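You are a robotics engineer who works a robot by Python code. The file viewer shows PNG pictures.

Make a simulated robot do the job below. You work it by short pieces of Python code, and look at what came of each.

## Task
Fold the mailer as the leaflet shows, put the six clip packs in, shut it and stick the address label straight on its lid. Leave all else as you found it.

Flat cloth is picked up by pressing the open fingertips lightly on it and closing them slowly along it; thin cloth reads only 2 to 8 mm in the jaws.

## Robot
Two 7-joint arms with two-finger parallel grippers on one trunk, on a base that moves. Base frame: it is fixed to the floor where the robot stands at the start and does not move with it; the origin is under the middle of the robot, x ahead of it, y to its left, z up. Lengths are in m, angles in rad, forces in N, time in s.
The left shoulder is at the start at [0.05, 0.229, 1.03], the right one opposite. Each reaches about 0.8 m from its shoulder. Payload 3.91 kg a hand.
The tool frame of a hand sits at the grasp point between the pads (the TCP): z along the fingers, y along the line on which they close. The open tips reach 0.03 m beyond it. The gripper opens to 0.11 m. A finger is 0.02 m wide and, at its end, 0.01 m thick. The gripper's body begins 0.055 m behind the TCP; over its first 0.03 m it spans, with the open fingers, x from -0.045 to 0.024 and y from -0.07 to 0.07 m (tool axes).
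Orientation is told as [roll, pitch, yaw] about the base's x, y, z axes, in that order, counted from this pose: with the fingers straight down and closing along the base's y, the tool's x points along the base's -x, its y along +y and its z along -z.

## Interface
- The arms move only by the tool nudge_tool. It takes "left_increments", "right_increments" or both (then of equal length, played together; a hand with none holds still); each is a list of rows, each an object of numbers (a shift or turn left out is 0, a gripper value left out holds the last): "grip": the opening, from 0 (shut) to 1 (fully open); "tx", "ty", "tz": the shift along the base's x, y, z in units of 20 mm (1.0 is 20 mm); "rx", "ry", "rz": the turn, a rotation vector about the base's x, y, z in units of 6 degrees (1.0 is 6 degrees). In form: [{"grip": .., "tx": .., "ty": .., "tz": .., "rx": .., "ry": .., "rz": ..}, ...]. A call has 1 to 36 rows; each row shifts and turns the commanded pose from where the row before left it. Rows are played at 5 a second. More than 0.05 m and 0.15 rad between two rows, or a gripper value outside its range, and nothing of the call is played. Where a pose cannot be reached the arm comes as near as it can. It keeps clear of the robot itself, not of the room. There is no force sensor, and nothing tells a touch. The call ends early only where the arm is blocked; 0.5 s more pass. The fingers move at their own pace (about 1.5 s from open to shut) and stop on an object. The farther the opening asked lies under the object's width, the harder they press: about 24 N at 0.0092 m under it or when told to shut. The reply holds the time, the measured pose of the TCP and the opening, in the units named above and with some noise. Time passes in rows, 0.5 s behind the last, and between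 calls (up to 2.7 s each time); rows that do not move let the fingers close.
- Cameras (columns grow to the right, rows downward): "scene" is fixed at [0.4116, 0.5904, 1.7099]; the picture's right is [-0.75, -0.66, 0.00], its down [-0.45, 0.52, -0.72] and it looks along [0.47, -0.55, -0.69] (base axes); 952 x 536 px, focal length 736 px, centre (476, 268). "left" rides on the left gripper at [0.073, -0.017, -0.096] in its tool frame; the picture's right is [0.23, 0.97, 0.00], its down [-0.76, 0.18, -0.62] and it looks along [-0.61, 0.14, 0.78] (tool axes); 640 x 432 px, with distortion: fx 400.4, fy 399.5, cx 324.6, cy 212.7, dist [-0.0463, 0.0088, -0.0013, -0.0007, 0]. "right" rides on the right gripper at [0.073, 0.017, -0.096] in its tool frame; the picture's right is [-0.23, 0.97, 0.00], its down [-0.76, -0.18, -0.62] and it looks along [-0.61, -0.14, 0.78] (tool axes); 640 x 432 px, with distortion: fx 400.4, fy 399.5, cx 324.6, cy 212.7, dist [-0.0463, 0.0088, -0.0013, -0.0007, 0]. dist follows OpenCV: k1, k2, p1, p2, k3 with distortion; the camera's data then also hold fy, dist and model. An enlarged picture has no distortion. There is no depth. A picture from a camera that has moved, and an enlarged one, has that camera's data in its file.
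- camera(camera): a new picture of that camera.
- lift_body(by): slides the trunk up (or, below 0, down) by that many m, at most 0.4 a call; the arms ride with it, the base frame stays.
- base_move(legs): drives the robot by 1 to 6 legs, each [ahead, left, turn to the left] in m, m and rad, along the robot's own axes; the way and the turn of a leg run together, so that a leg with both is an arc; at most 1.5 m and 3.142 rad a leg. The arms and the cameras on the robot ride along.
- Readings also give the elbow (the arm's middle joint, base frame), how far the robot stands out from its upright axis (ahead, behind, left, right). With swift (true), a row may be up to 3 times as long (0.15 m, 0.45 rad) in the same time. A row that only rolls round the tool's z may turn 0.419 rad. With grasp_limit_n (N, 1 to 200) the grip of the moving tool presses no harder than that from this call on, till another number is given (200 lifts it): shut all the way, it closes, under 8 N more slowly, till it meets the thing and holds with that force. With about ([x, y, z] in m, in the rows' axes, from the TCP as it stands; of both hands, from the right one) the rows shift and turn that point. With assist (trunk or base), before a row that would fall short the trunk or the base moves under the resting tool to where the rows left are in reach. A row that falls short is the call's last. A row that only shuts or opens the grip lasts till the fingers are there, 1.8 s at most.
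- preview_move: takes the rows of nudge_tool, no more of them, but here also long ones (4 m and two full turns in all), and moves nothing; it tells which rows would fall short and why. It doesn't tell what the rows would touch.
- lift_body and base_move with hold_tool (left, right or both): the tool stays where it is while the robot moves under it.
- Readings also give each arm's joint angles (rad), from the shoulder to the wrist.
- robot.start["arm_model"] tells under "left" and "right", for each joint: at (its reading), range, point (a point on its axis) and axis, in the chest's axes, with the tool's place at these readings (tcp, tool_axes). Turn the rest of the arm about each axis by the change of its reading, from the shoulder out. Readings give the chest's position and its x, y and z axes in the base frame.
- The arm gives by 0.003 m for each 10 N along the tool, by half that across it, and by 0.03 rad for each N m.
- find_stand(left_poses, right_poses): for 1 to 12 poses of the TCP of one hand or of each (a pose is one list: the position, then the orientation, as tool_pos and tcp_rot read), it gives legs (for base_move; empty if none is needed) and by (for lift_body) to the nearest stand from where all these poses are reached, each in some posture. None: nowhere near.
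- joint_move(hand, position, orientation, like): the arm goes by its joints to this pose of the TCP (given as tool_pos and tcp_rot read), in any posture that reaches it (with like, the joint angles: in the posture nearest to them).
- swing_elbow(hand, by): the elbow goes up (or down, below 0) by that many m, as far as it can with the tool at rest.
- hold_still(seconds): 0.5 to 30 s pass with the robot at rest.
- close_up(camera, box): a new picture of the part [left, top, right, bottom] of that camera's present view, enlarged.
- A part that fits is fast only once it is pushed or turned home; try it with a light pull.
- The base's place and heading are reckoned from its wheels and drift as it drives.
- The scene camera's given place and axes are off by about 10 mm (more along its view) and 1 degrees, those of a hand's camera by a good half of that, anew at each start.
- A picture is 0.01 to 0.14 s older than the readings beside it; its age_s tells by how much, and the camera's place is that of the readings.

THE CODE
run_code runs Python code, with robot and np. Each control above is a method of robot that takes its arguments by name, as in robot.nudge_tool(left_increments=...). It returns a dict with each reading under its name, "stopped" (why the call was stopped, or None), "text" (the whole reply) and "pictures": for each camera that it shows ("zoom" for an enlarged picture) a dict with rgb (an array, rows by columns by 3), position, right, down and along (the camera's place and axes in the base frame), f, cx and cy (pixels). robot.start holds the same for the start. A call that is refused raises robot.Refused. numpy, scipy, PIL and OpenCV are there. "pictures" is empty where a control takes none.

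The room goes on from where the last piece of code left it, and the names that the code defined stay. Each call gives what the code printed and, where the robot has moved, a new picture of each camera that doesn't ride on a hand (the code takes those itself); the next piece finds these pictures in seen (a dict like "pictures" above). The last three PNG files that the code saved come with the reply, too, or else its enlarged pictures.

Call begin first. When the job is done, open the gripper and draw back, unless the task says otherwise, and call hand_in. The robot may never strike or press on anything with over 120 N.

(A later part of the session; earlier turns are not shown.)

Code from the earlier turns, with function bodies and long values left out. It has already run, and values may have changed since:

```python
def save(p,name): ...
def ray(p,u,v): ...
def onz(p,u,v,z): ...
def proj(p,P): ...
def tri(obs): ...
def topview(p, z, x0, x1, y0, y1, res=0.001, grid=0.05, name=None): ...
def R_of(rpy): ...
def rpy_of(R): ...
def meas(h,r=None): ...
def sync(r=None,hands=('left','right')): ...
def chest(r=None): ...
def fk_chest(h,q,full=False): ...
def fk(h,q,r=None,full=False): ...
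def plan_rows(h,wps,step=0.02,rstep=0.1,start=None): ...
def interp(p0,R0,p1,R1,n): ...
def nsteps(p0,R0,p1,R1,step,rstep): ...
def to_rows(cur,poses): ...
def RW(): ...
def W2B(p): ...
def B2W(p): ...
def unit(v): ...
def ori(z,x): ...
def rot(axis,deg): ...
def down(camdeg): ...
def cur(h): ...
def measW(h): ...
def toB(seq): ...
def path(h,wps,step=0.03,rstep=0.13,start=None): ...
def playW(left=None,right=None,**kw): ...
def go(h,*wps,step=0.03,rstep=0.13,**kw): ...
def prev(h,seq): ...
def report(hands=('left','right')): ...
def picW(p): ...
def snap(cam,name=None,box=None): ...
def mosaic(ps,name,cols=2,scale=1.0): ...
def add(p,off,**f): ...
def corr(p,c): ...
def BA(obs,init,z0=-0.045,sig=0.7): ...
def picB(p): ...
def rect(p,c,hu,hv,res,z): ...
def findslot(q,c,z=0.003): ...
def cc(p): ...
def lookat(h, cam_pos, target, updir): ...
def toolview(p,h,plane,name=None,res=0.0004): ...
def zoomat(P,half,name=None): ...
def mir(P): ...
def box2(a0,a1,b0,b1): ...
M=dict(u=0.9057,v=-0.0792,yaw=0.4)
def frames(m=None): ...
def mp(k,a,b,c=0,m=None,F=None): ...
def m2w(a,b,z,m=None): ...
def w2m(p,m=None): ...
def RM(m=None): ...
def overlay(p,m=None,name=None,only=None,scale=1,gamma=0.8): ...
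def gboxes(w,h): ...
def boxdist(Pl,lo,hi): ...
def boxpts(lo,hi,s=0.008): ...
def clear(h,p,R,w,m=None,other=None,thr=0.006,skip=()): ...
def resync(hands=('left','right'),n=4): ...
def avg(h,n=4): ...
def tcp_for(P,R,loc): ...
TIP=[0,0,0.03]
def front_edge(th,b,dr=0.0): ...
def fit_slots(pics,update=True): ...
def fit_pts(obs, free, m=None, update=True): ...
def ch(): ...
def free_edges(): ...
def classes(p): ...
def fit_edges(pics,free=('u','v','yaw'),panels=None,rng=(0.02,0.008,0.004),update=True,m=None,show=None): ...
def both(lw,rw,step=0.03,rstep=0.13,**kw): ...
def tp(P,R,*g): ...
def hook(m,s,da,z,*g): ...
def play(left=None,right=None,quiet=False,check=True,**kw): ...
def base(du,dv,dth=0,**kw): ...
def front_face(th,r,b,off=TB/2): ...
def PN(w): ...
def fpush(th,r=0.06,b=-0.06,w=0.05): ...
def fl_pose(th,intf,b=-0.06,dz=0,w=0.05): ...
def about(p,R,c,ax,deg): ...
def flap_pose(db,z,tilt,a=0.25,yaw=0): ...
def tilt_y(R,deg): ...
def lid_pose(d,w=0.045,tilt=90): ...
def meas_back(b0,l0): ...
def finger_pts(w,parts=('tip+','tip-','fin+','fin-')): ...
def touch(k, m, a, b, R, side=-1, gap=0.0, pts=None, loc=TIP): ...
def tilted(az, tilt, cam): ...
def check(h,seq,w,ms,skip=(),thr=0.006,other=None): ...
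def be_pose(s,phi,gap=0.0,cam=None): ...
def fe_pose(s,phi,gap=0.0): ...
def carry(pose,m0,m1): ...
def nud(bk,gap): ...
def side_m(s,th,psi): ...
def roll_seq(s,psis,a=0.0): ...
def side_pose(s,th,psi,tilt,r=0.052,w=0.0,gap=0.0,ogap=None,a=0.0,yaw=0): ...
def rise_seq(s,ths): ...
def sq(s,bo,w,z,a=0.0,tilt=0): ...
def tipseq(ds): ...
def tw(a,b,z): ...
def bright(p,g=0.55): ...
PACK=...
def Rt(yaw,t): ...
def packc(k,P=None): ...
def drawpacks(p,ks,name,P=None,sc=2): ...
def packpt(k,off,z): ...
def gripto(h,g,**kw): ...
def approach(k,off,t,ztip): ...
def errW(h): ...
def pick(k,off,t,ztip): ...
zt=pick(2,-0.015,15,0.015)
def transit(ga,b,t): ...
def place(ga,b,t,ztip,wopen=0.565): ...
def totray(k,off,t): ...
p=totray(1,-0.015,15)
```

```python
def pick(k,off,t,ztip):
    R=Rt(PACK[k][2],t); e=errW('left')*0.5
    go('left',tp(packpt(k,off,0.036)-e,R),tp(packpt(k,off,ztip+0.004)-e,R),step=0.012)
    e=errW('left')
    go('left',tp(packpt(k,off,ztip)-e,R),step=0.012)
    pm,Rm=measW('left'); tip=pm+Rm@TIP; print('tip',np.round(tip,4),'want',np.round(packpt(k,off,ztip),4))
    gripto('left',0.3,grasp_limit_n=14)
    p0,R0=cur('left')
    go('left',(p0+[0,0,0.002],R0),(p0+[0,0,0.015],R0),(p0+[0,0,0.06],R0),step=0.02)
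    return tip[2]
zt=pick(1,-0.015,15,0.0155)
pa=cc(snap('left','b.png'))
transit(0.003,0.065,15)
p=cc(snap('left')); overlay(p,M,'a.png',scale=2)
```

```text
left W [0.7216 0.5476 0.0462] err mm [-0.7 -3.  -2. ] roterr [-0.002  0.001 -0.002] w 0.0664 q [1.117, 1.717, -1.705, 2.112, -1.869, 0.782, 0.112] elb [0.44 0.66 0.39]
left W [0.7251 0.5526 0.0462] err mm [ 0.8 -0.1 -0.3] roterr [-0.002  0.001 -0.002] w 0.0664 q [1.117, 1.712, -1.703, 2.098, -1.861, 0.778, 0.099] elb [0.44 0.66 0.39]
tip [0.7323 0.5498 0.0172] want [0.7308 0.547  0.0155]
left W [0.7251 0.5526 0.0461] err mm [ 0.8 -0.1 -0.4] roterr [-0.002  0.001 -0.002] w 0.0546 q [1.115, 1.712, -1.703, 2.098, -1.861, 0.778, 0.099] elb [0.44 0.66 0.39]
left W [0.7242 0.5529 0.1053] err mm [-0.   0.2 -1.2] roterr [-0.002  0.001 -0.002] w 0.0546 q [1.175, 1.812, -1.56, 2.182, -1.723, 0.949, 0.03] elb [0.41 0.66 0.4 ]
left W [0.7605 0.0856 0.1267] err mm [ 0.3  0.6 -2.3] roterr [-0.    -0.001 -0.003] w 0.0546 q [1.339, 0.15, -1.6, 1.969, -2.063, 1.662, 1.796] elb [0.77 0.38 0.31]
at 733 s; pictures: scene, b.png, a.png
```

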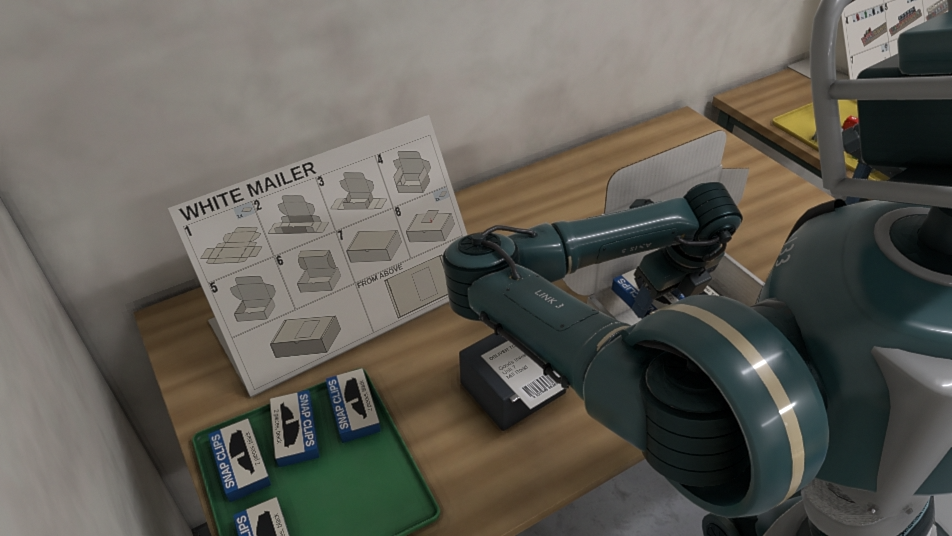

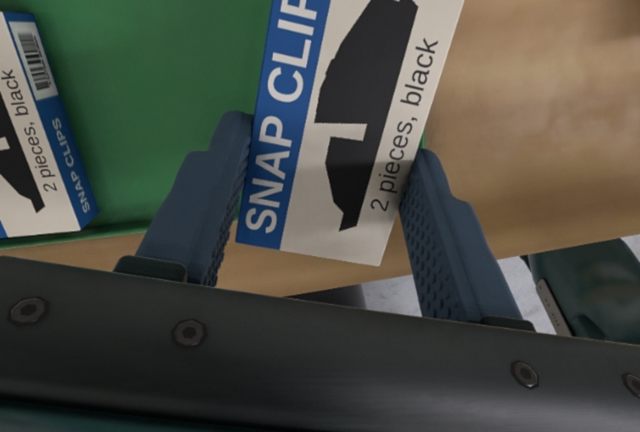

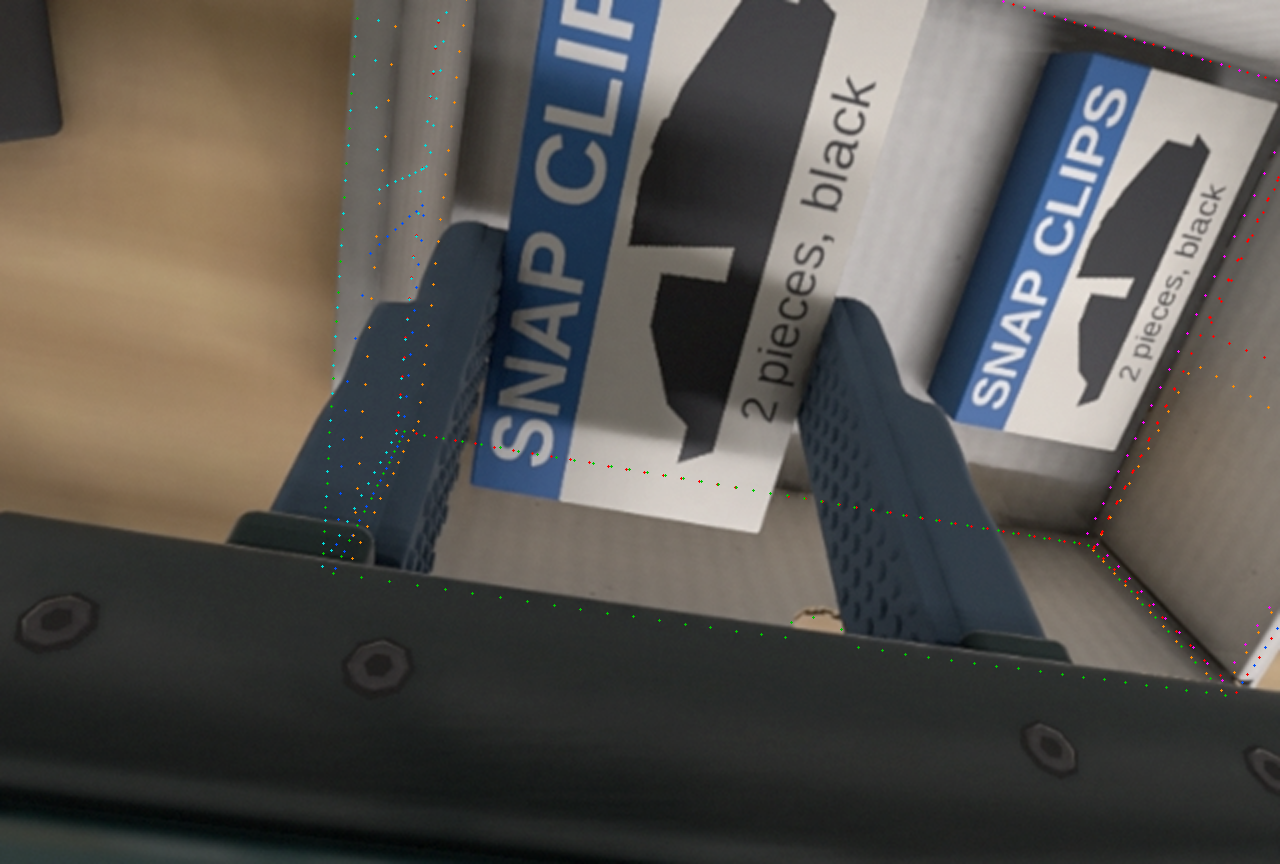

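```python
place(0.003,0.065,15,zt)
pb=cc(snap('left')); overlay(pb,M,'b.png',scale=2)
p=totray(5,-0.015,15)
```

```text
left W [0.7613 0.0832 0.0591] err mm [ 1.  -1.8 -1.1] roterr [ 0.002 -0.003 -0.002] w 0.0546 q [1.234, 0.14, -1.717, 1.883, -2.206, 1.553, 1.787] elb [0.75 0.38 0.27]
left W [0.7593 0.0843 0.0468] err mm [-0.4 -1.6 -0.8] roterr [-0.    -0.001 -0.003] w 0.0546 q [1.215, 0.145, -1.737, 1.873, -2.232, 1.532, 1.787] elb [0.75 0.38 0.27]
tip [0.0021 0.0643 0.0178]
left W [0.7594 0.0844 0.0467] err mm [-0.3 -1.4 -0.9] roterr [-0.     0.001  0.004] w 0.0623 q [1.213, 0.145, -1.737, 1.871, -2.232, 1.534, 1.792] elb [0.75 0.38 0.27]
left W [0.7435 0.0854 0.184 ] err mm [-1.2 -0.5 -1. ] roterr [ 0.    -0.001  0.002] w 0.0623 q [1.478, 0.131, -1.538, 2.037, -1.895, 1.714, 1.874] elb [0.77 0.38 0.35]
left W [0.8782 0.6206 0.0628] err mm [ 0.3 -1.6 -2.2] roterr [ 0.001 -0.005  0.003] w 0.0664 q [1.223, 1.337, -1.571, 1.47, -1.585, 0.965, -0.129] elb [0.55 0.65 0.35]
at 741 s; pictures: scene, b.png, a.png
```

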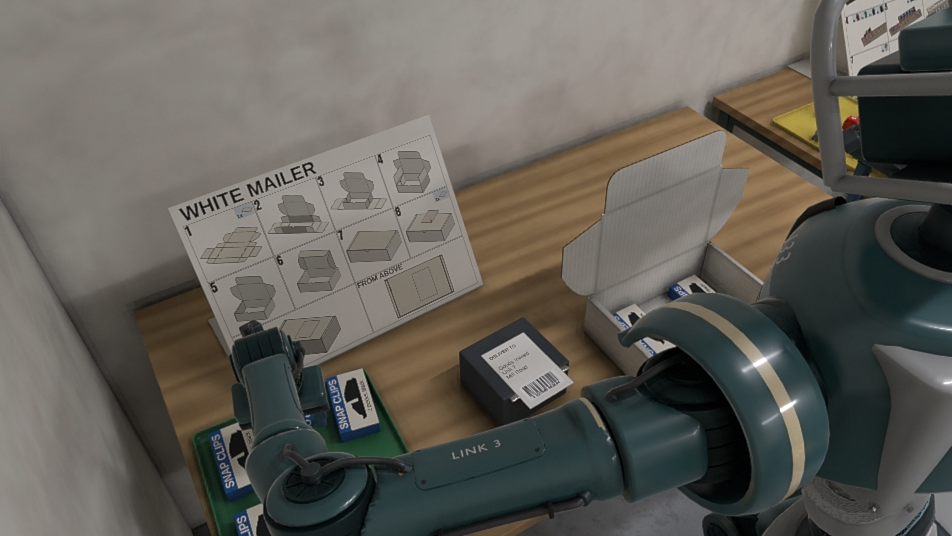

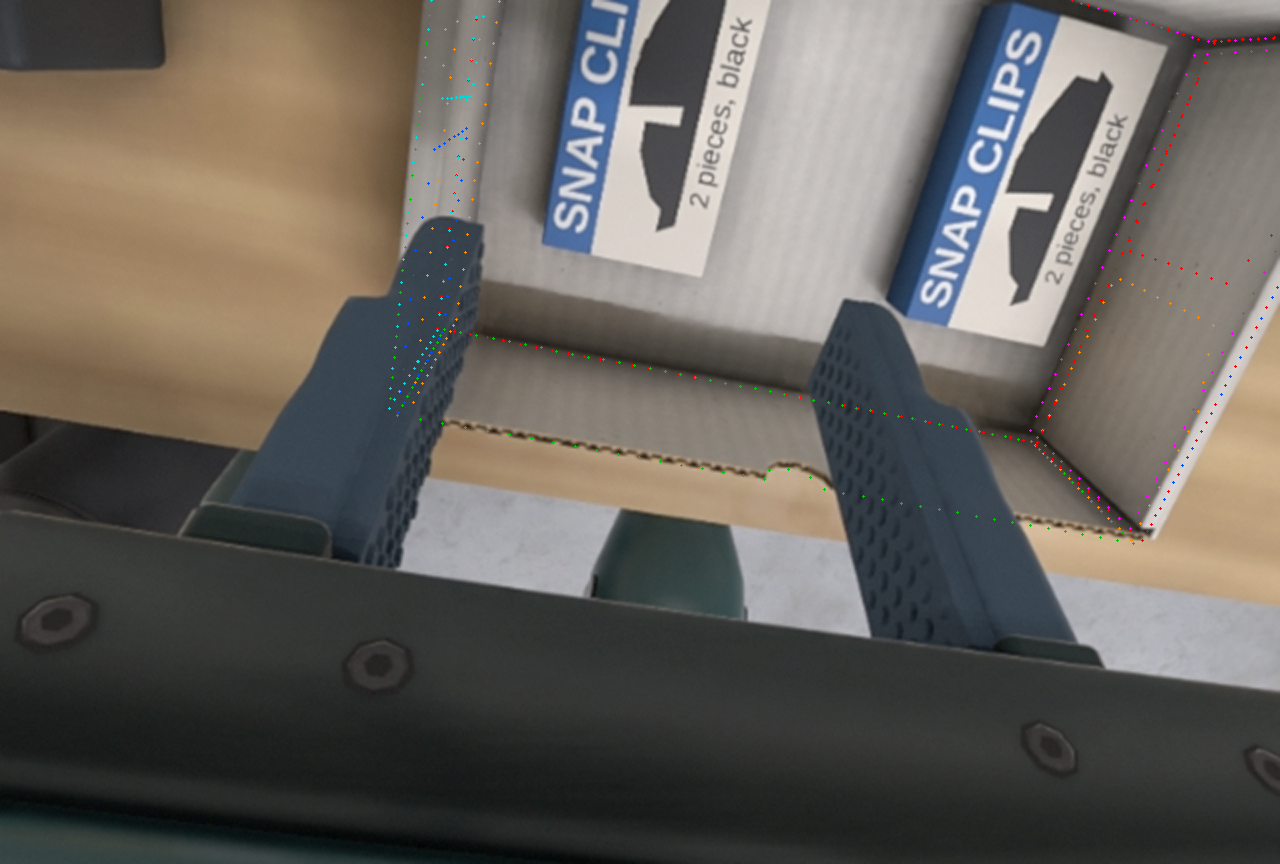

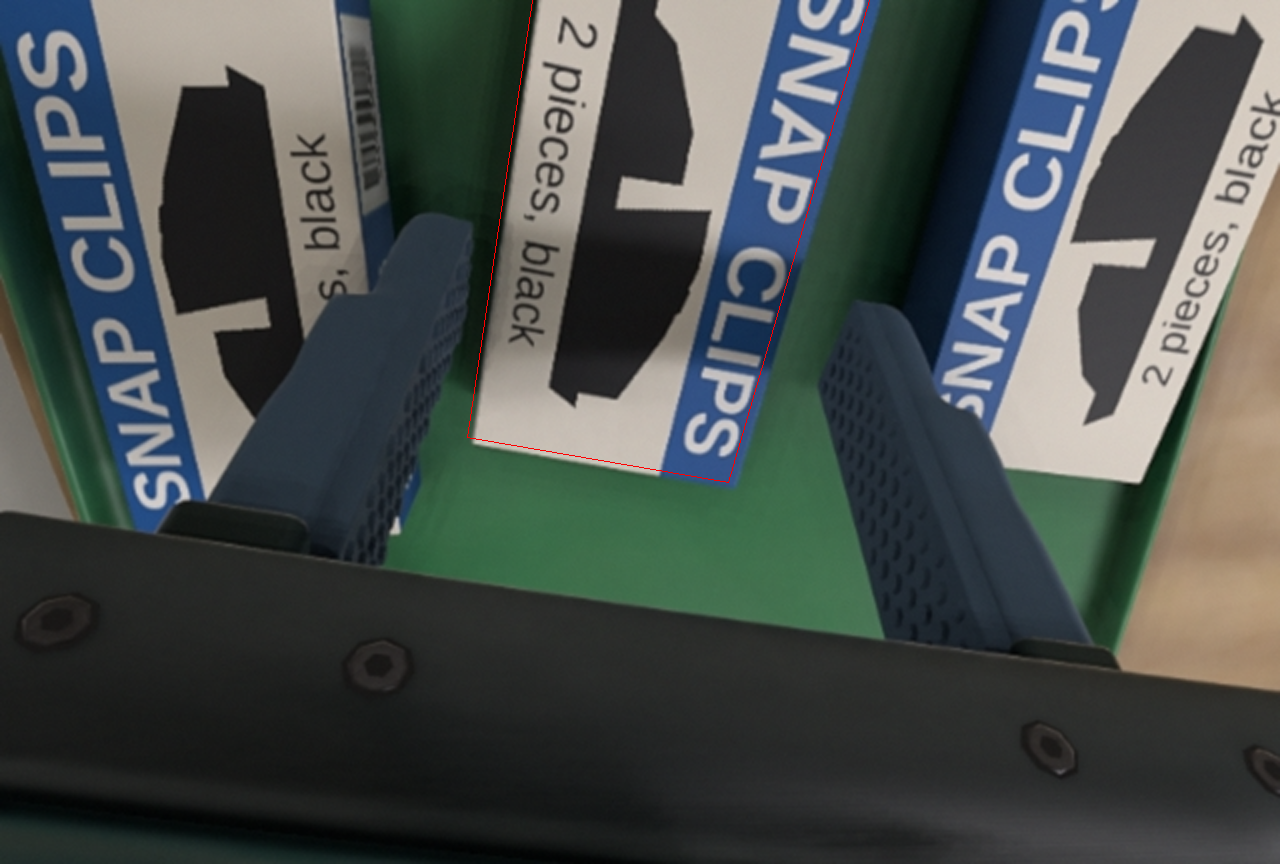

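```python
PACK[5]=(0.899,0.6158,-14.5)
zt=pick(5,-0.015,15,0.0155)
pa=cc(snap('left','b.png'))
w=robot.hold_still(seconds=0.5)
transit(0.003,-0.065,15)
place(0.003,-0.065,15,zt+0.024)
p=cc(snap('left')); overlay(p,M,'a.png',scale=2)
```

```text
left W [0.8772 0.6208 0.0494] err mm [ 0.4 -1.5 -0.2] roterr [ 0.001 -0.005  0.005] w 0.0664 q [1.192, 1.323, -1.58, 1.447, -1.583, 0.925, -0.136] elb [0.55 0.65 0.34]
left W [0.8769 0.6226 0.0431] err mm [ 0.4 -0.3 -1.5] roterr [ 0.001 -0.006  0.005] w 0.0664 q [1.182, 1.316, -1.581, 1.435, -1.58, 0.911, -0.145] elb [0.55 0.65 0.35]
tip [0.8846 0.6207 0.0142] want [0.8845 0.6196 0.0155]
left W [0.8769 0.6226 0.043 ] err mm [ 0.3 -0.4 -1.6] roterr [ 0.001 -0.006  0.005] w 0.0547 q [1.18, 1.316, -1.581, 1.435, -1.58, 0.909, -0.145] elb [0.55 0.65 0.35]
left W [0.878  0.6221 0.1043] err mm [ 1.4 -0.8 -0.3] roterr [ 0.001 -0.006  0.005] w 0.0541 q [1.271, 1.382, -1.51, 1.52, -1.585, 1.072, -0.122] elb [0.54 0.65 0.36]
left W [ 0.76   -0.0457  0.1281] err mm [-0.2 -0.7 -0.9] roterr [ 0.    -0.004  0.002] w 0.0541 q [1.391, -0.271, -1.637, 1.497, -2.0, 1.595, 1.775] elb [0.75 0.25 0.32]
left W [ 0.7607 -0.0461  0.0808] err mm [ 0.5 -1.1 -0.3] roterr [ 0.001 -0.004  0.005] w 0.0541 q [1.316, -0.278, -1.724, 1.447, -2.065, 1.515, 1.777] elb [0.75 0.25 0.3 ]
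left W [ 0.7618 -0.043   0.0662] err mm [ 1.8  1.5 -1.6] roterr [ 0.001 -0.004  0.005] w 0.0541 q [1.293, -0.279, -1.749, 1.429, -2.082, 1.491, 1.777] elb [0.74 0.25 0.29]
tip [ 0.0047 -0.0629  0.0373]
left W [ 0.7616 -0.0432  0.0663] err mm [ 1.6  1.3 -1.5] roterr [ 0.001 -0.004  0.005] w 0.0625 q [1.293, -0.279, -1.749, 1.429, -2.082, 1.491, 1.777] elb [0.74 0.25 0.29]
left W [ 0.7448 -0.046   0.1845] err mm [-0.2 -1.6 -0.5] roterr [ 0.    -0.004  0.002] w 0.0625 q [1.475, -0.286, -1.536, 1.553, -1.92, 1.698, 1.81] elb [0.75 0.24 0.35]
at 756 s; pictures: scene, b.png, a.png
```

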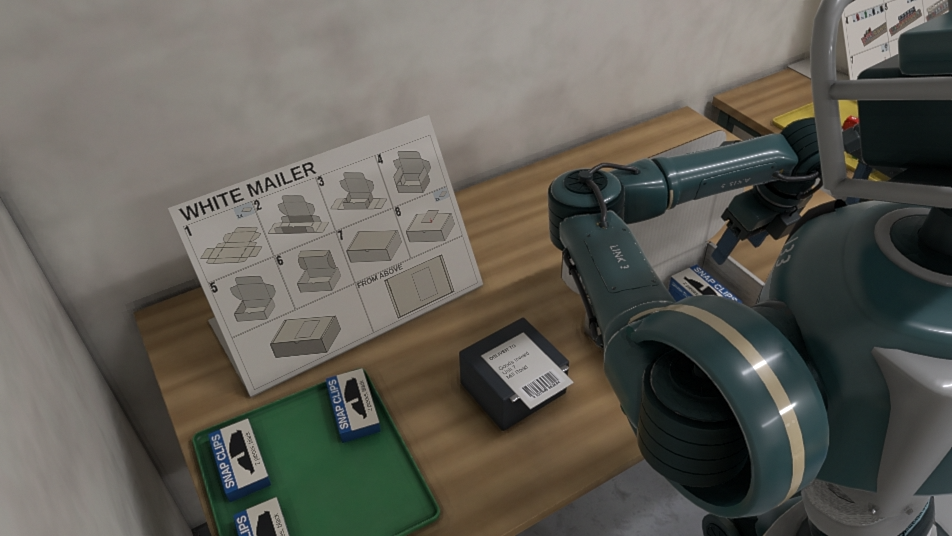

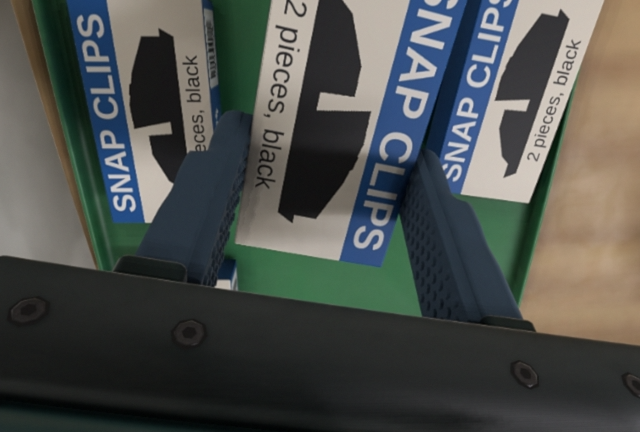

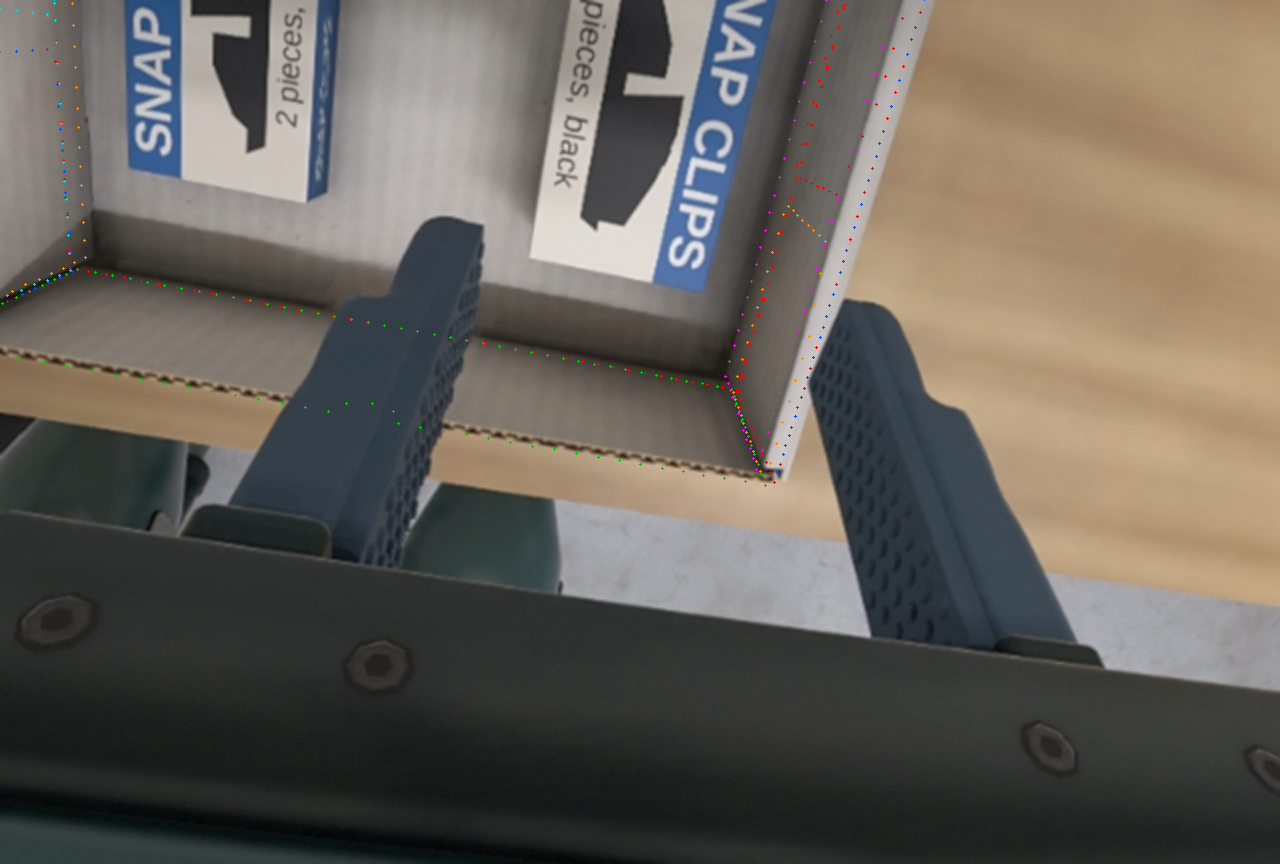

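```python
p=totray(6,-0.015,15)
```

```text
left W [0.8672 0.6995 0.065 ] err mm [ 0.9 -1.1  0. ] roterr [ 0.001 -0.002  0.004] w 0.0663 q [1.194, 1.368, -1.543, 1.278, -1.501, 0.962, -0.161] elb [0.54 0.65 0.35]
at 761 s; pictures: scene, a.png
```

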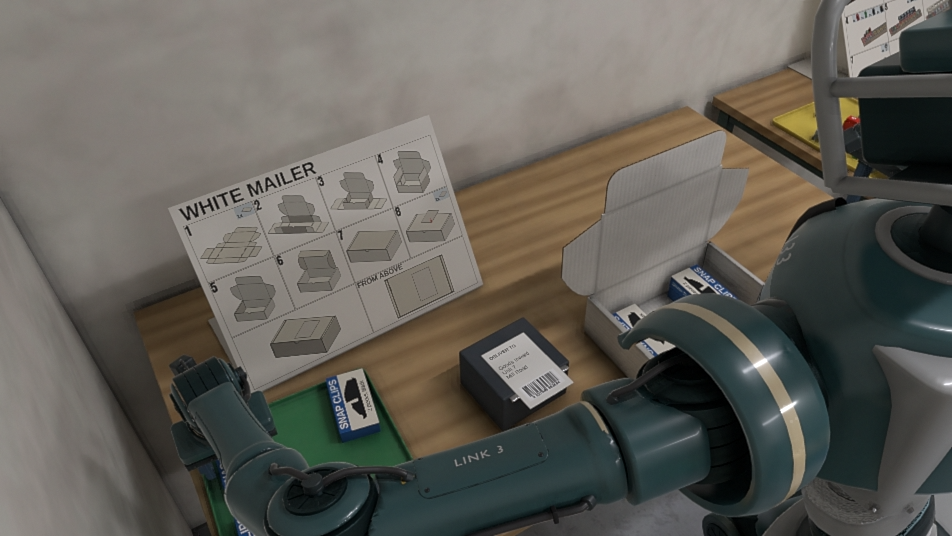

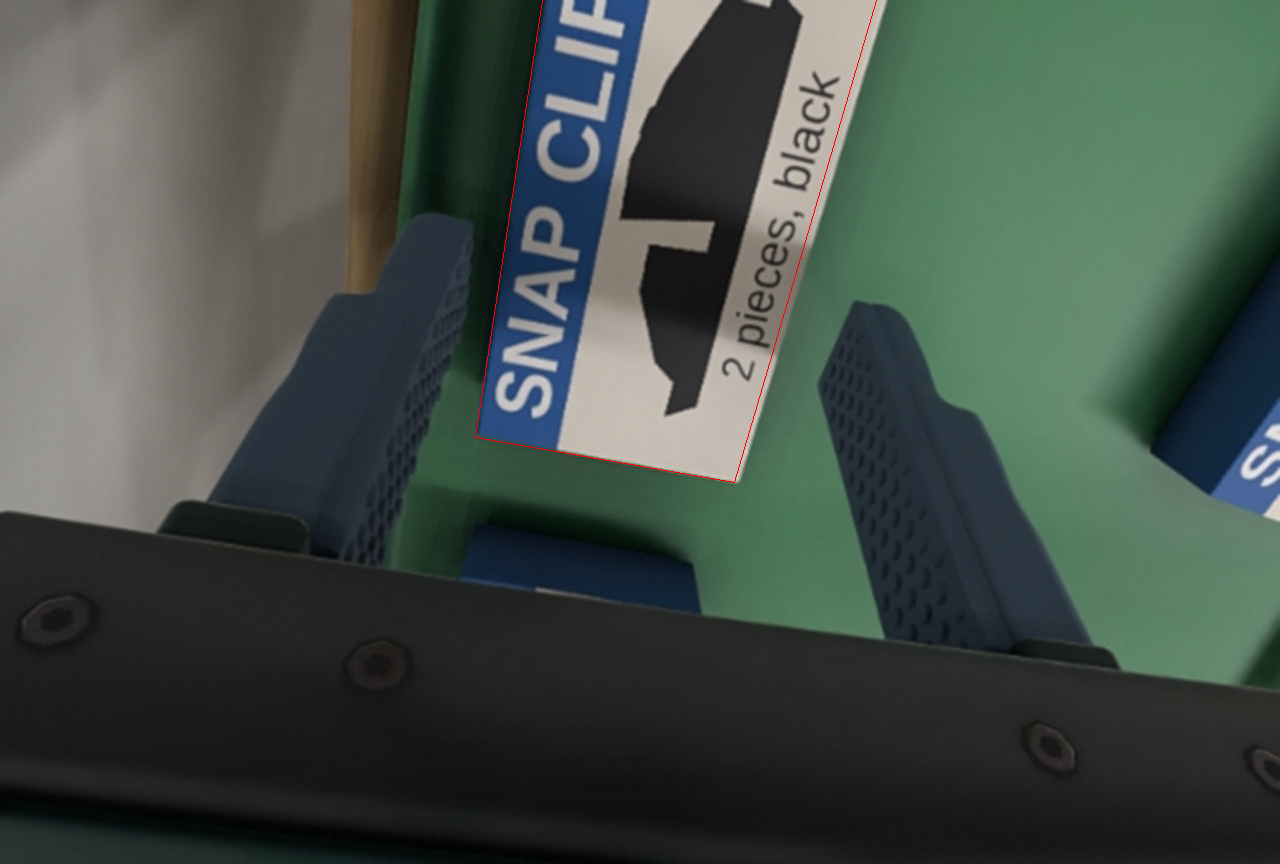

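```python
PACK[6]=(0.889,0.6985,-2.6)
zt=pick(6,-0.015,15,0.0162)
pa=cc(snap('left','b.png'))
assert 0.05<OPEN('left')<0.058 if 'OPEN' in globals() else True
transit(0.003,0.065,15)
place(0.003,0.0655,15,zt+0.024)
go('left',tp(m2w(-0.01,0.0,0.15),Rt(0,22),0.9))
p=cc(snap('left')); overlay(p,M,'a.png',scale=2); P4=p
```

```text
left W [0.8661 0.7007 0.0483] err mm [ 0.3  0.7 -0.9] roterr [ 0.001 -0.002  0.006] w 0.0663 q [1.161, 1.351, -1.552, 1.255, -1.489, 0.922, -0.171] elb [0.54 0.65 0.34]
left W [0.8671 0.6969 0.0455] err mm [ 1.2 -1.9 -0.5] roterr [ 0.001 -0.002  0.004] w 0.0663 q [1.155, 1.347, -1.553, 1.257, -1.492, 0.913, -0.164] elb [0.54 0.65 0.35]
tip [0.875  0.6967 0.0165] want [0.874  0.6992 0.0162]
left W [0.8671 0.6968 0.0455] err mm [ 1.1 -2.1 -0.5] roterr [ 0.001 -0.002  0.004] w 0.0548 q [1.155, 1.347, -1.553, 1.258, -1.492, 0.913, -0.164] elb [0.54 0.65 0.35]
left W [0.8648 0.6988 0.1062] err mm [-1.1 -0.   0.2] roterr [ 0.001 -0.001  0.004] w 0.0546 q [1.248, 1.417, -1.484, 1.344, -1.534, 1.073, -0.133] elb [0.53 0.66 0.36]
left W [0.76   0.0833 0.1276] err mm [-0.2 -1.7 -1.4] roterr [ 0.003 -0.001 -0.001] w 0.0546 q [1.358, 0.141, -1.621, 1.96, -2.051, 1.644, 1.808] elb [0.77 0.38 0.31]
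left W [0.7606 0.0848 0.0849] err mm [ 0.4 -0.7  1.4] roterr [ 0.001 -0.001 -0.001] w 0.0546 q [1.288, 0.147, -1.7, 1.922, -2.149, 1.574, 1.806] elb [0.76 0.38 0.29]
left W [0.7594 0.0847 0.0673] err mm [-0.6 -1.2 -1.1] roterr [ 0.003 -0.001 -0.001] w 0.0546 q [1.264, 0.143, -1.724, 1.901, -2.18, 1.552, 1.806] elb [0.76 0.38 0.28]
tip [0.0022 0.0647 0.0383]
left W [0.7594 0.0847 0.0672] err mm [-0.6 -1.2 -1.2] roterr [ 0.001 -0.001 -0.001] w 0.0622 q [1.264, 0.143, -1.724, 1.901, -2.18, 1.552, 1.805] elb [0.76 0.38 0.28]
left W [0.7468 0.087  0.1855] err mm [1.7 1.2 0.5] roterr [ 0.001 -0.001 -0.001] w 0.0622 q [1.477, 0.133, -1.529, 2.032, -1.894, 1.719, 1.864] elb [0.77 0.38 0.35]
left W [0.7457 0.0182 0.1764] err mm [ 2.  -1.8 -1.4] roterr [0.001 0.001 0.004] w 0.0995 q [1.487, -0.103, -1.595, 1.864, -2.012, 1.724, 1.936] elb [0.77 0.3  0.35]
at 776 s; pictures: scene, b.png, a.png
```

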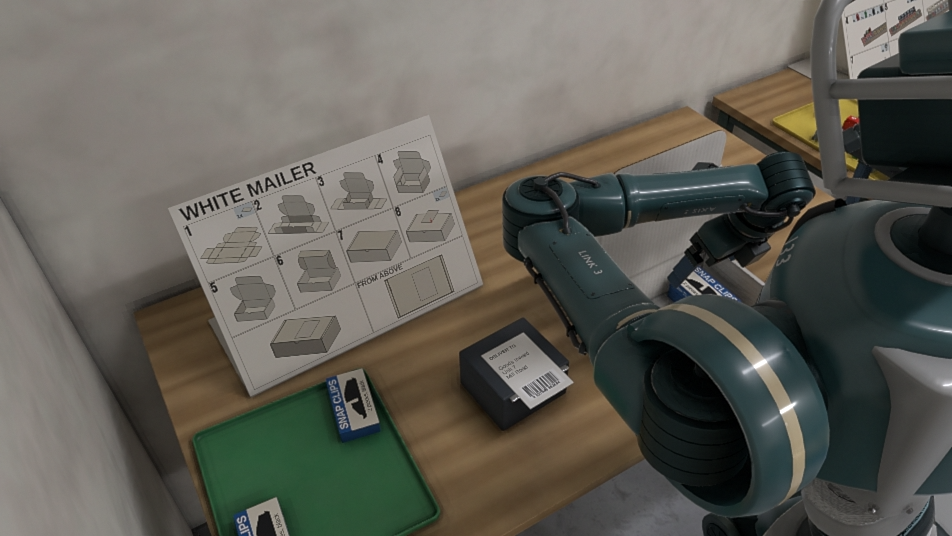

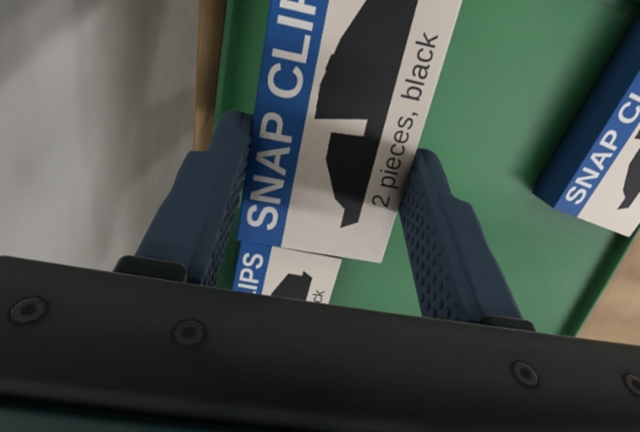

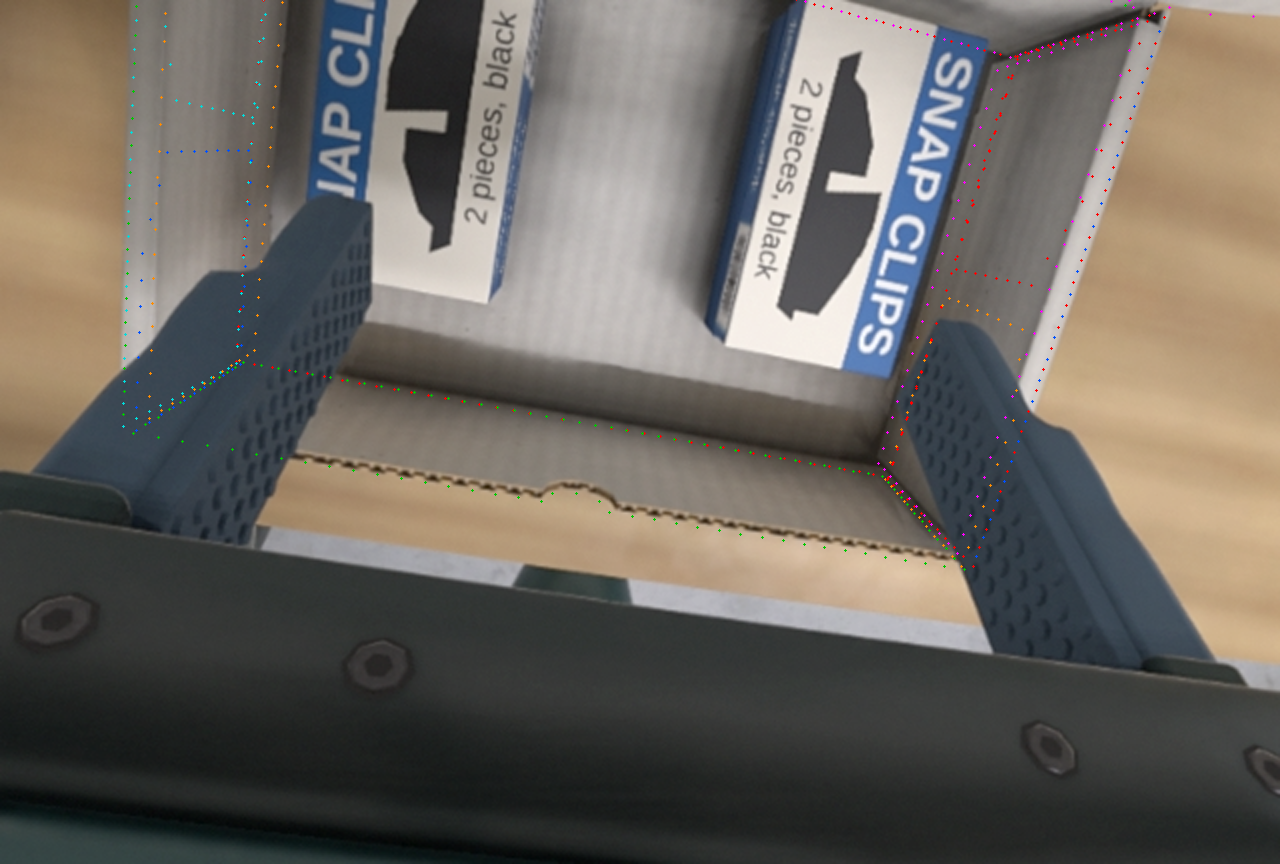

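```python
for px in [(724,343),(890,377),(987,39),(806,2),(487,303),(372,285)]:
    print(np.round(w2m(onz(P4,(px[0]+.5)/2-.5,(px[1]+.5)/2-.5,0.049)),4))
def totray(k,off,t):
    R=Rt(PACK[k][2],t); P=packpt(k,off,0.12)
    seq=path('left',[tp([0.72,0.22,0.155],Rt(0,10),0.6),tp([0.73,0.42,0.15],R),tp(P,R),tp(packpt(k,off,0.07),R),tp(packpt(k,off,0.036),R)],step=0.035)
    check('left',seq,0.066,[M]*len(seq))
    playW(left=seq)
    p=cc(snap('left')); drawpacks(p,[k],'a.png'); return p
p=totray(3,-0.037,0)
```

```text
[-0.0314 -0.0373  0.049 ]
[-0.0318 -0.093   0.049 ]
[ 0.0709 -0.0921  0.049 ]
[ 0.0679 -0.0374  0.049 ]
[-0.0333  0.0361  0.049 ]
[-0.0345  0.07    0.049 ]
left W [0.711  0.7045 0.0668] err mm [-2.  -2.5  0.8] roterr [0.005 0.002 0.003] w 0.0663 q [1.164, 1.709, -1.599, 1.641, -1.546, 1.138, -0.127] elb [0.44 0.66 0.38]
at 781 s; pictures: scene, a.png
```

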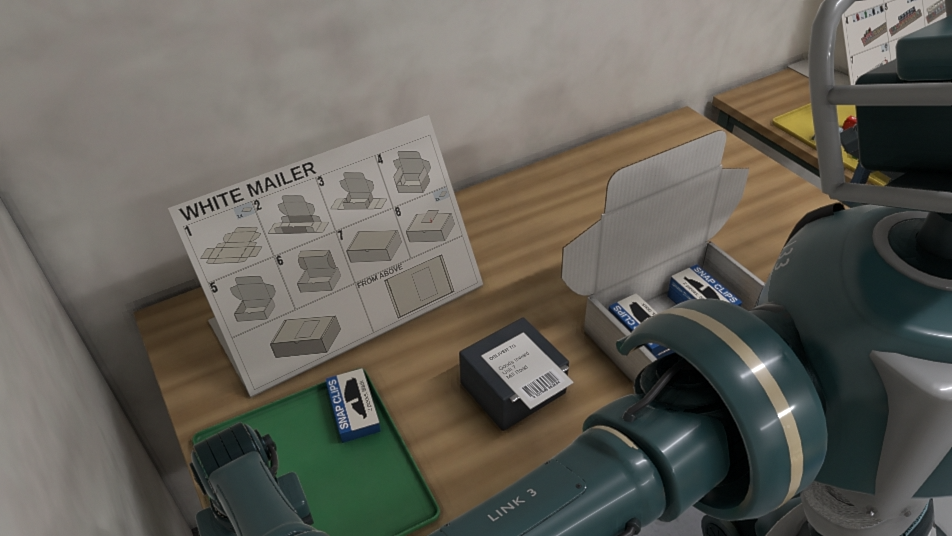

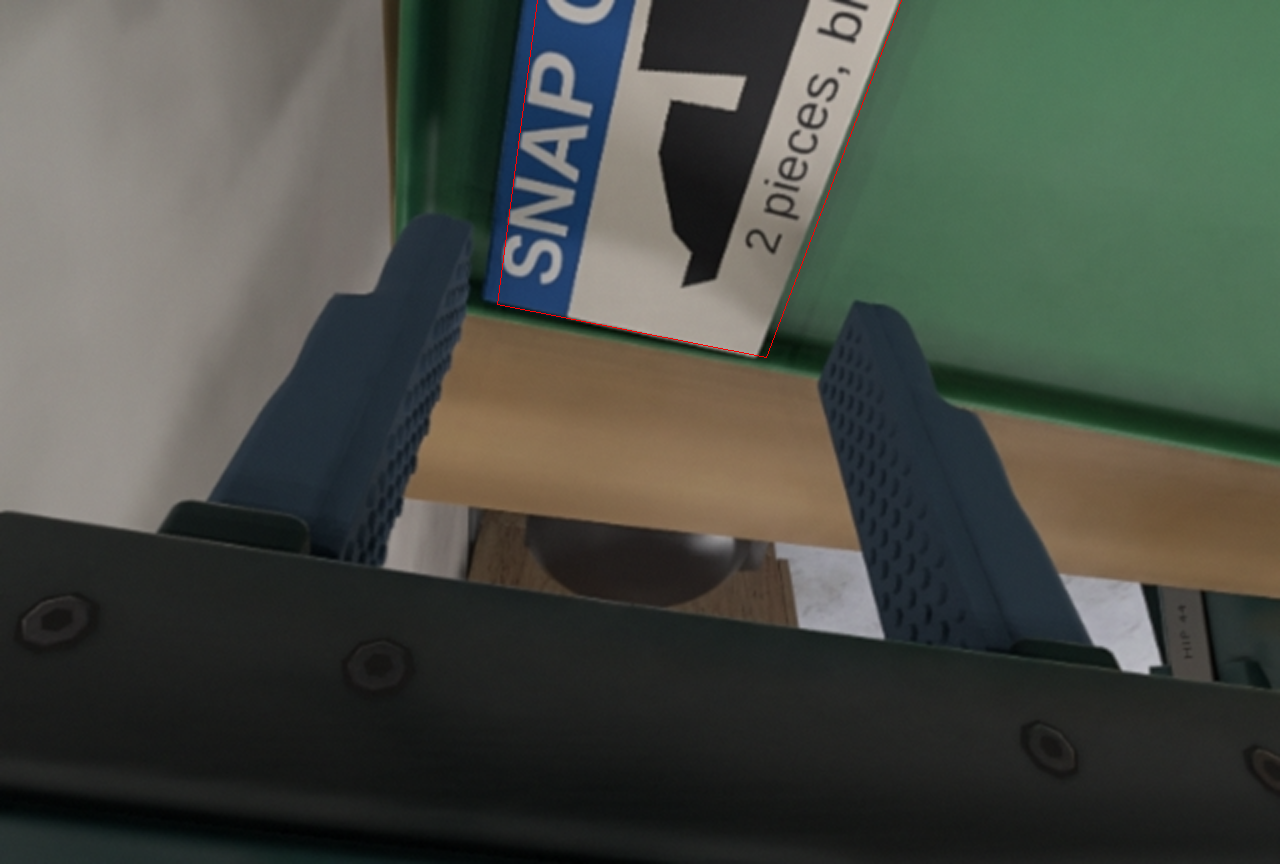

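```python
PACK[3]=(0.750,0.7072,-3.0)
R=Rt(-3,0)
def pick(k,off,t,ztip,lim=14):
    R=Rt(PACK[k][2],t); e=errW('left')*0.4
    go('left',tp(packpt(k,off,0.036)-e,R),tp(packpt(k,off,ztip+0.004)-e,R),step=0.012)
    e=0.5*e+0.4*errW('left')
    go('left',tp(packpt(k,off,ztip)-e,R),step=0.012)
    pm,Rm=measW('left'); tip=pm+Rm@TIP; print('tip',np.round(tip,4),'want',np.round(packpt(k,off,ztip),4))
    gripto('left',0.3,grasp_limit_n=lim)
    p0,R0=cur('left')
    go('left',(p0+[0,0,0.002],R0),(p0+[0,0,0.012],R0),(p0+[0,0,0.03],R0),step=0.012)
    return tip[2]
zt=pick(3,-0.037,0,0.0148,lim=18)
p=cc(snap('left','a.png'))
```

```text
left W [0.7132 0.7089 0.0481] err mm [-0.7 -1.2 -0.4] roterr [0.005 0.002 0.003] w 0.0663 q [1.138, 1.676, -1.625, 1.599, -1.539, 1.084, -0.14] elb [0.45 0.67 0.38]
left W [0.7122 0.7083 0.0437] err mm [-1.5 -1.8 -1.1] roterr [ 0.005 -0.     0.003] w 0.0663 q [1.129, 1.67, -1.63, 1.592, -1.538, 1.07, -0.141] elb [0.45 0.66 0.38]
tip [0.7122 0.7085 0.0137] want [0.7131 0.7091 0.0148]
left W [0.712  0.7083 0.044 ] err mm [-1.8 -1.8 -0.8] roterr [0.005 0.002 0.003] w 0.0542 q [1.129, 1.672, -1.63, 1.593, -1.538, 1.072, -0.141] elb [0.45 0.66 0.38]
left W [0.7148 0.7099 0.0746] err mm [ 1.1 -0.2 -0.2] roterr [0.005 0.002 0.003] w 0.0542 q [1.155, 1.712, -1.566, 1.63, -1.538, 1.161, -0.143] elb [0.44 0.66 0.38]
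at 785 s; pictures: scene, a.png
```

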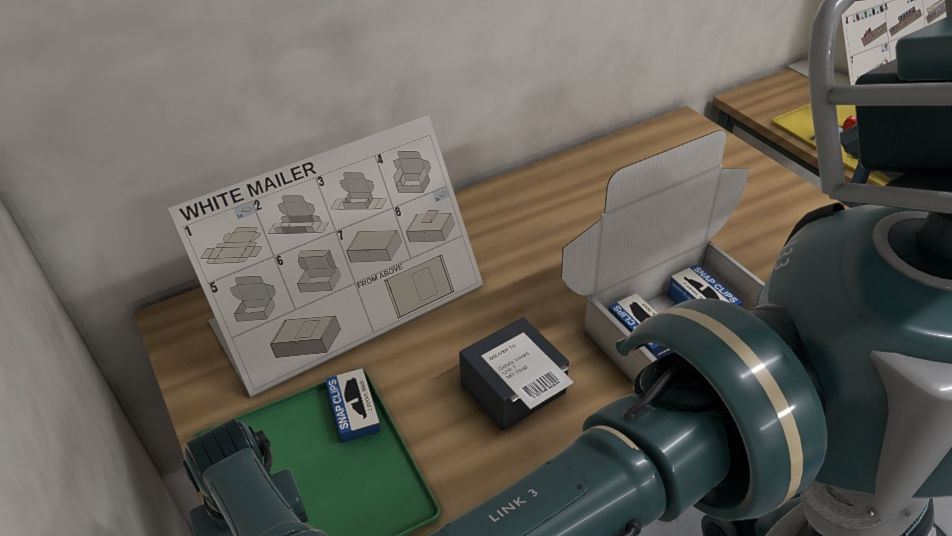

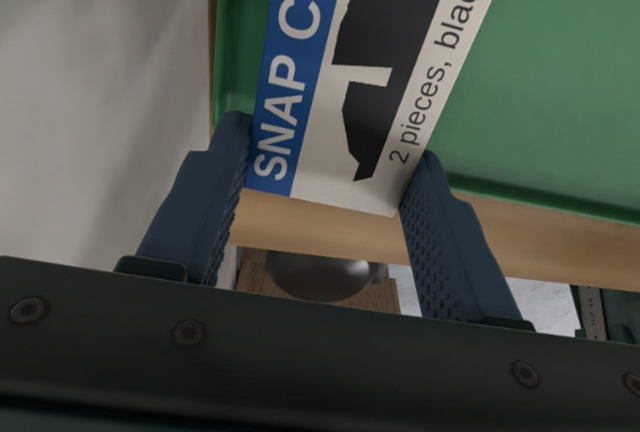

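```python
def heldcheck(p,zt,pxs):
    pm,Rm=measW('left'); tip=pm+Rm@TIP; ztop=tip[2]+0.026-zt
    for px in pxs: print(np.round((onz(p,px[0],px[1],ztop)-tip)@(Rm@down(0).T),4))
heldcheck(p,zt,[(245,187),(397,217),(492,0),(271,0)])
def transit(ga,b,t):
    R=Rt(0,t); p0,R0=cur('left'); tip=p0+R0@TIP
    uu=min(0.75,m2w(ga,b,0)[0]); 
    seq=path('left',[tp([tip[0],tip[1],0.14],R0),tp([uu+0.01,0.42,0.145],R),tp([uu,0.25,0.145],R),tp([uu,m2w(ga,b,0)[1],0.135],R),tp(m2w(ga,b,0.10),R)],step=0.03)
    check('left',seq,0.06,[M]*len(seq))
    playW(left=seq)
transit(-0.051,0.0,0)
p=cc(snap('left')); overlay(p,M,'a.png',scale=2)
```

```text
[-0.0162  0.0254  0.0121]
[-0.0172 -0.0312  0.0124]
[ 0.0584 -0.0313  0.0126]
[0.0452 0.0249 0.0123]
left W [0.7137 0.0196 0.1282] err mm [-0.3 -0.4 -1.8] roterr [ 0.001 -0.003 -0.005] w 0.0542 q [1.307, -0.059, -1.555, 1.751, -1.826, 1.648, 1.791] elb [0.76 0.32 0.3 ]
at 791 s; pictures: scene, a.png
```

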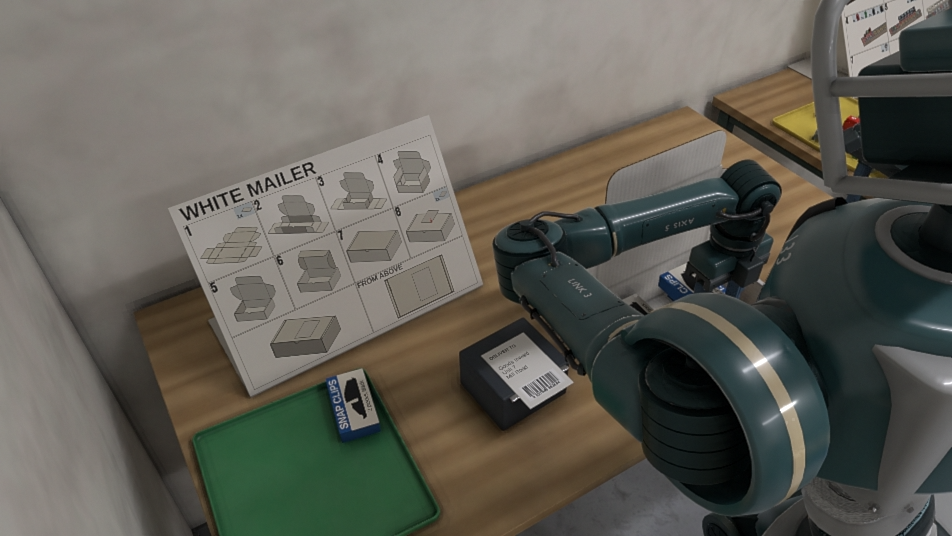

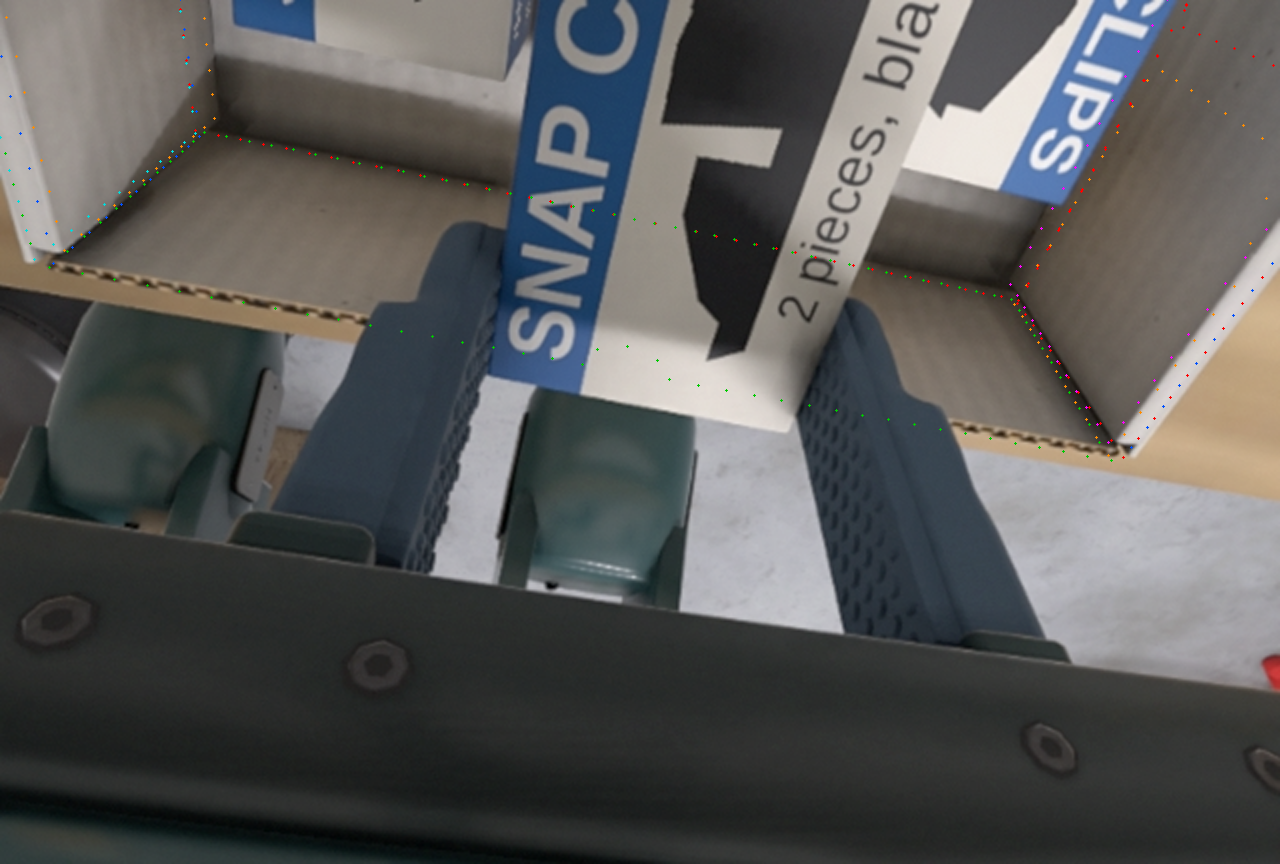

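```python
def place(ga,b,t,ztip,wopen=0.565,back=0.0):
    R=Rt(0,t)
    go('left',tp(m2w(ga,b,ztip+0.014),R),step=0.015)
    e=errW('left')*0.5
    go('left',tp(m2w(ga,b,ztip+0.004)-e,R),tp(m2w(ga,b,ztip+0.0008)-e,R),step=0.012)
    pm,Rm=measW('left'); print('tip',np.round(w2m(pm+Rm@TIP),4))
    gripto('left',wopen)
    p0,R0=cur('left')
    go('left',(p0+[0,0,0.015],R0),(p0+[0,0,0.10],R0),(p0+[back,0,0.185-p0[2]],R0),step=0.025)
place(-0.0505,0.0,0,zt)
go('left',tp(m2w(-0.02,0.0,0.15),Rt(0,20)))
pb=cc(snap('left')); overlay(pb,M,'b.png',scale=2)
p=totray(4,-0.037,0)
```

```text
left W [0.7149 0.0191 0.0561] err mm [ 0.4 -0.9 -1.6] roterr [ 0.001 -0.005 -0.005] w 0.0542 q [1.203, -0.059, -1.681, 1.669, -1.948, 1.525, 1.751] elb [0.75 0.31 0.27]
left W [0.7145 0.0188 0.0446] err mm [ 0.3 -1.6 -0.7] roterr [-0.    -0.006 -0.002] w 0.0542 q [1.187, -0.058, -1.698, 1.66, -1.967, 1.508, 1.749] elb [0.75 0.32 0.26]
tip [-0.0503 -0.0012  0.0146]
left W [0.7143 0.0202 0.0446] err mm [ 0.  -0.2 -0.7] roterr [ 0.002 -0.003  0.002] w 0.0624 q [1.185, -0.058, -1.7, 1.658, -1.967, 1.508, 1.752] elb [0.75 0.32 0.26]
left W [0.7138 0.0181 0.1825] err mm [-0.5 -2.3 -2.5] roterr [ 0.002 -0.002  0.002] w 0.0624 q [1.407, -0.077, -1.464, 1.766, -1.712, 1.719, 1.82] elb [0.77 0.31 0.33]
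left W [0.7346 0.0195 0.177 ] err mm [-0.2 -0.5 -1.2] roterr [ 0.001 -0.001  0.003] w 0.0624 q [1.491, -0.103, -1.597, 1.873, -1.977, 1.716, 1.951] elb [0.77 0.3  0.36]
left W [0.8574 0.5358 0.0656] err mm [ 0.2 -0.1 -0.4] roterr [ 0.002 -0.     0.   ] w 0.0663 q [1.243, 1.203, -1.545, 1.613, -1.705, 1.295, 0.237] elb [0.59 0.64 0.34]
at 802 s; pictures: scene, b.png, a.png
```

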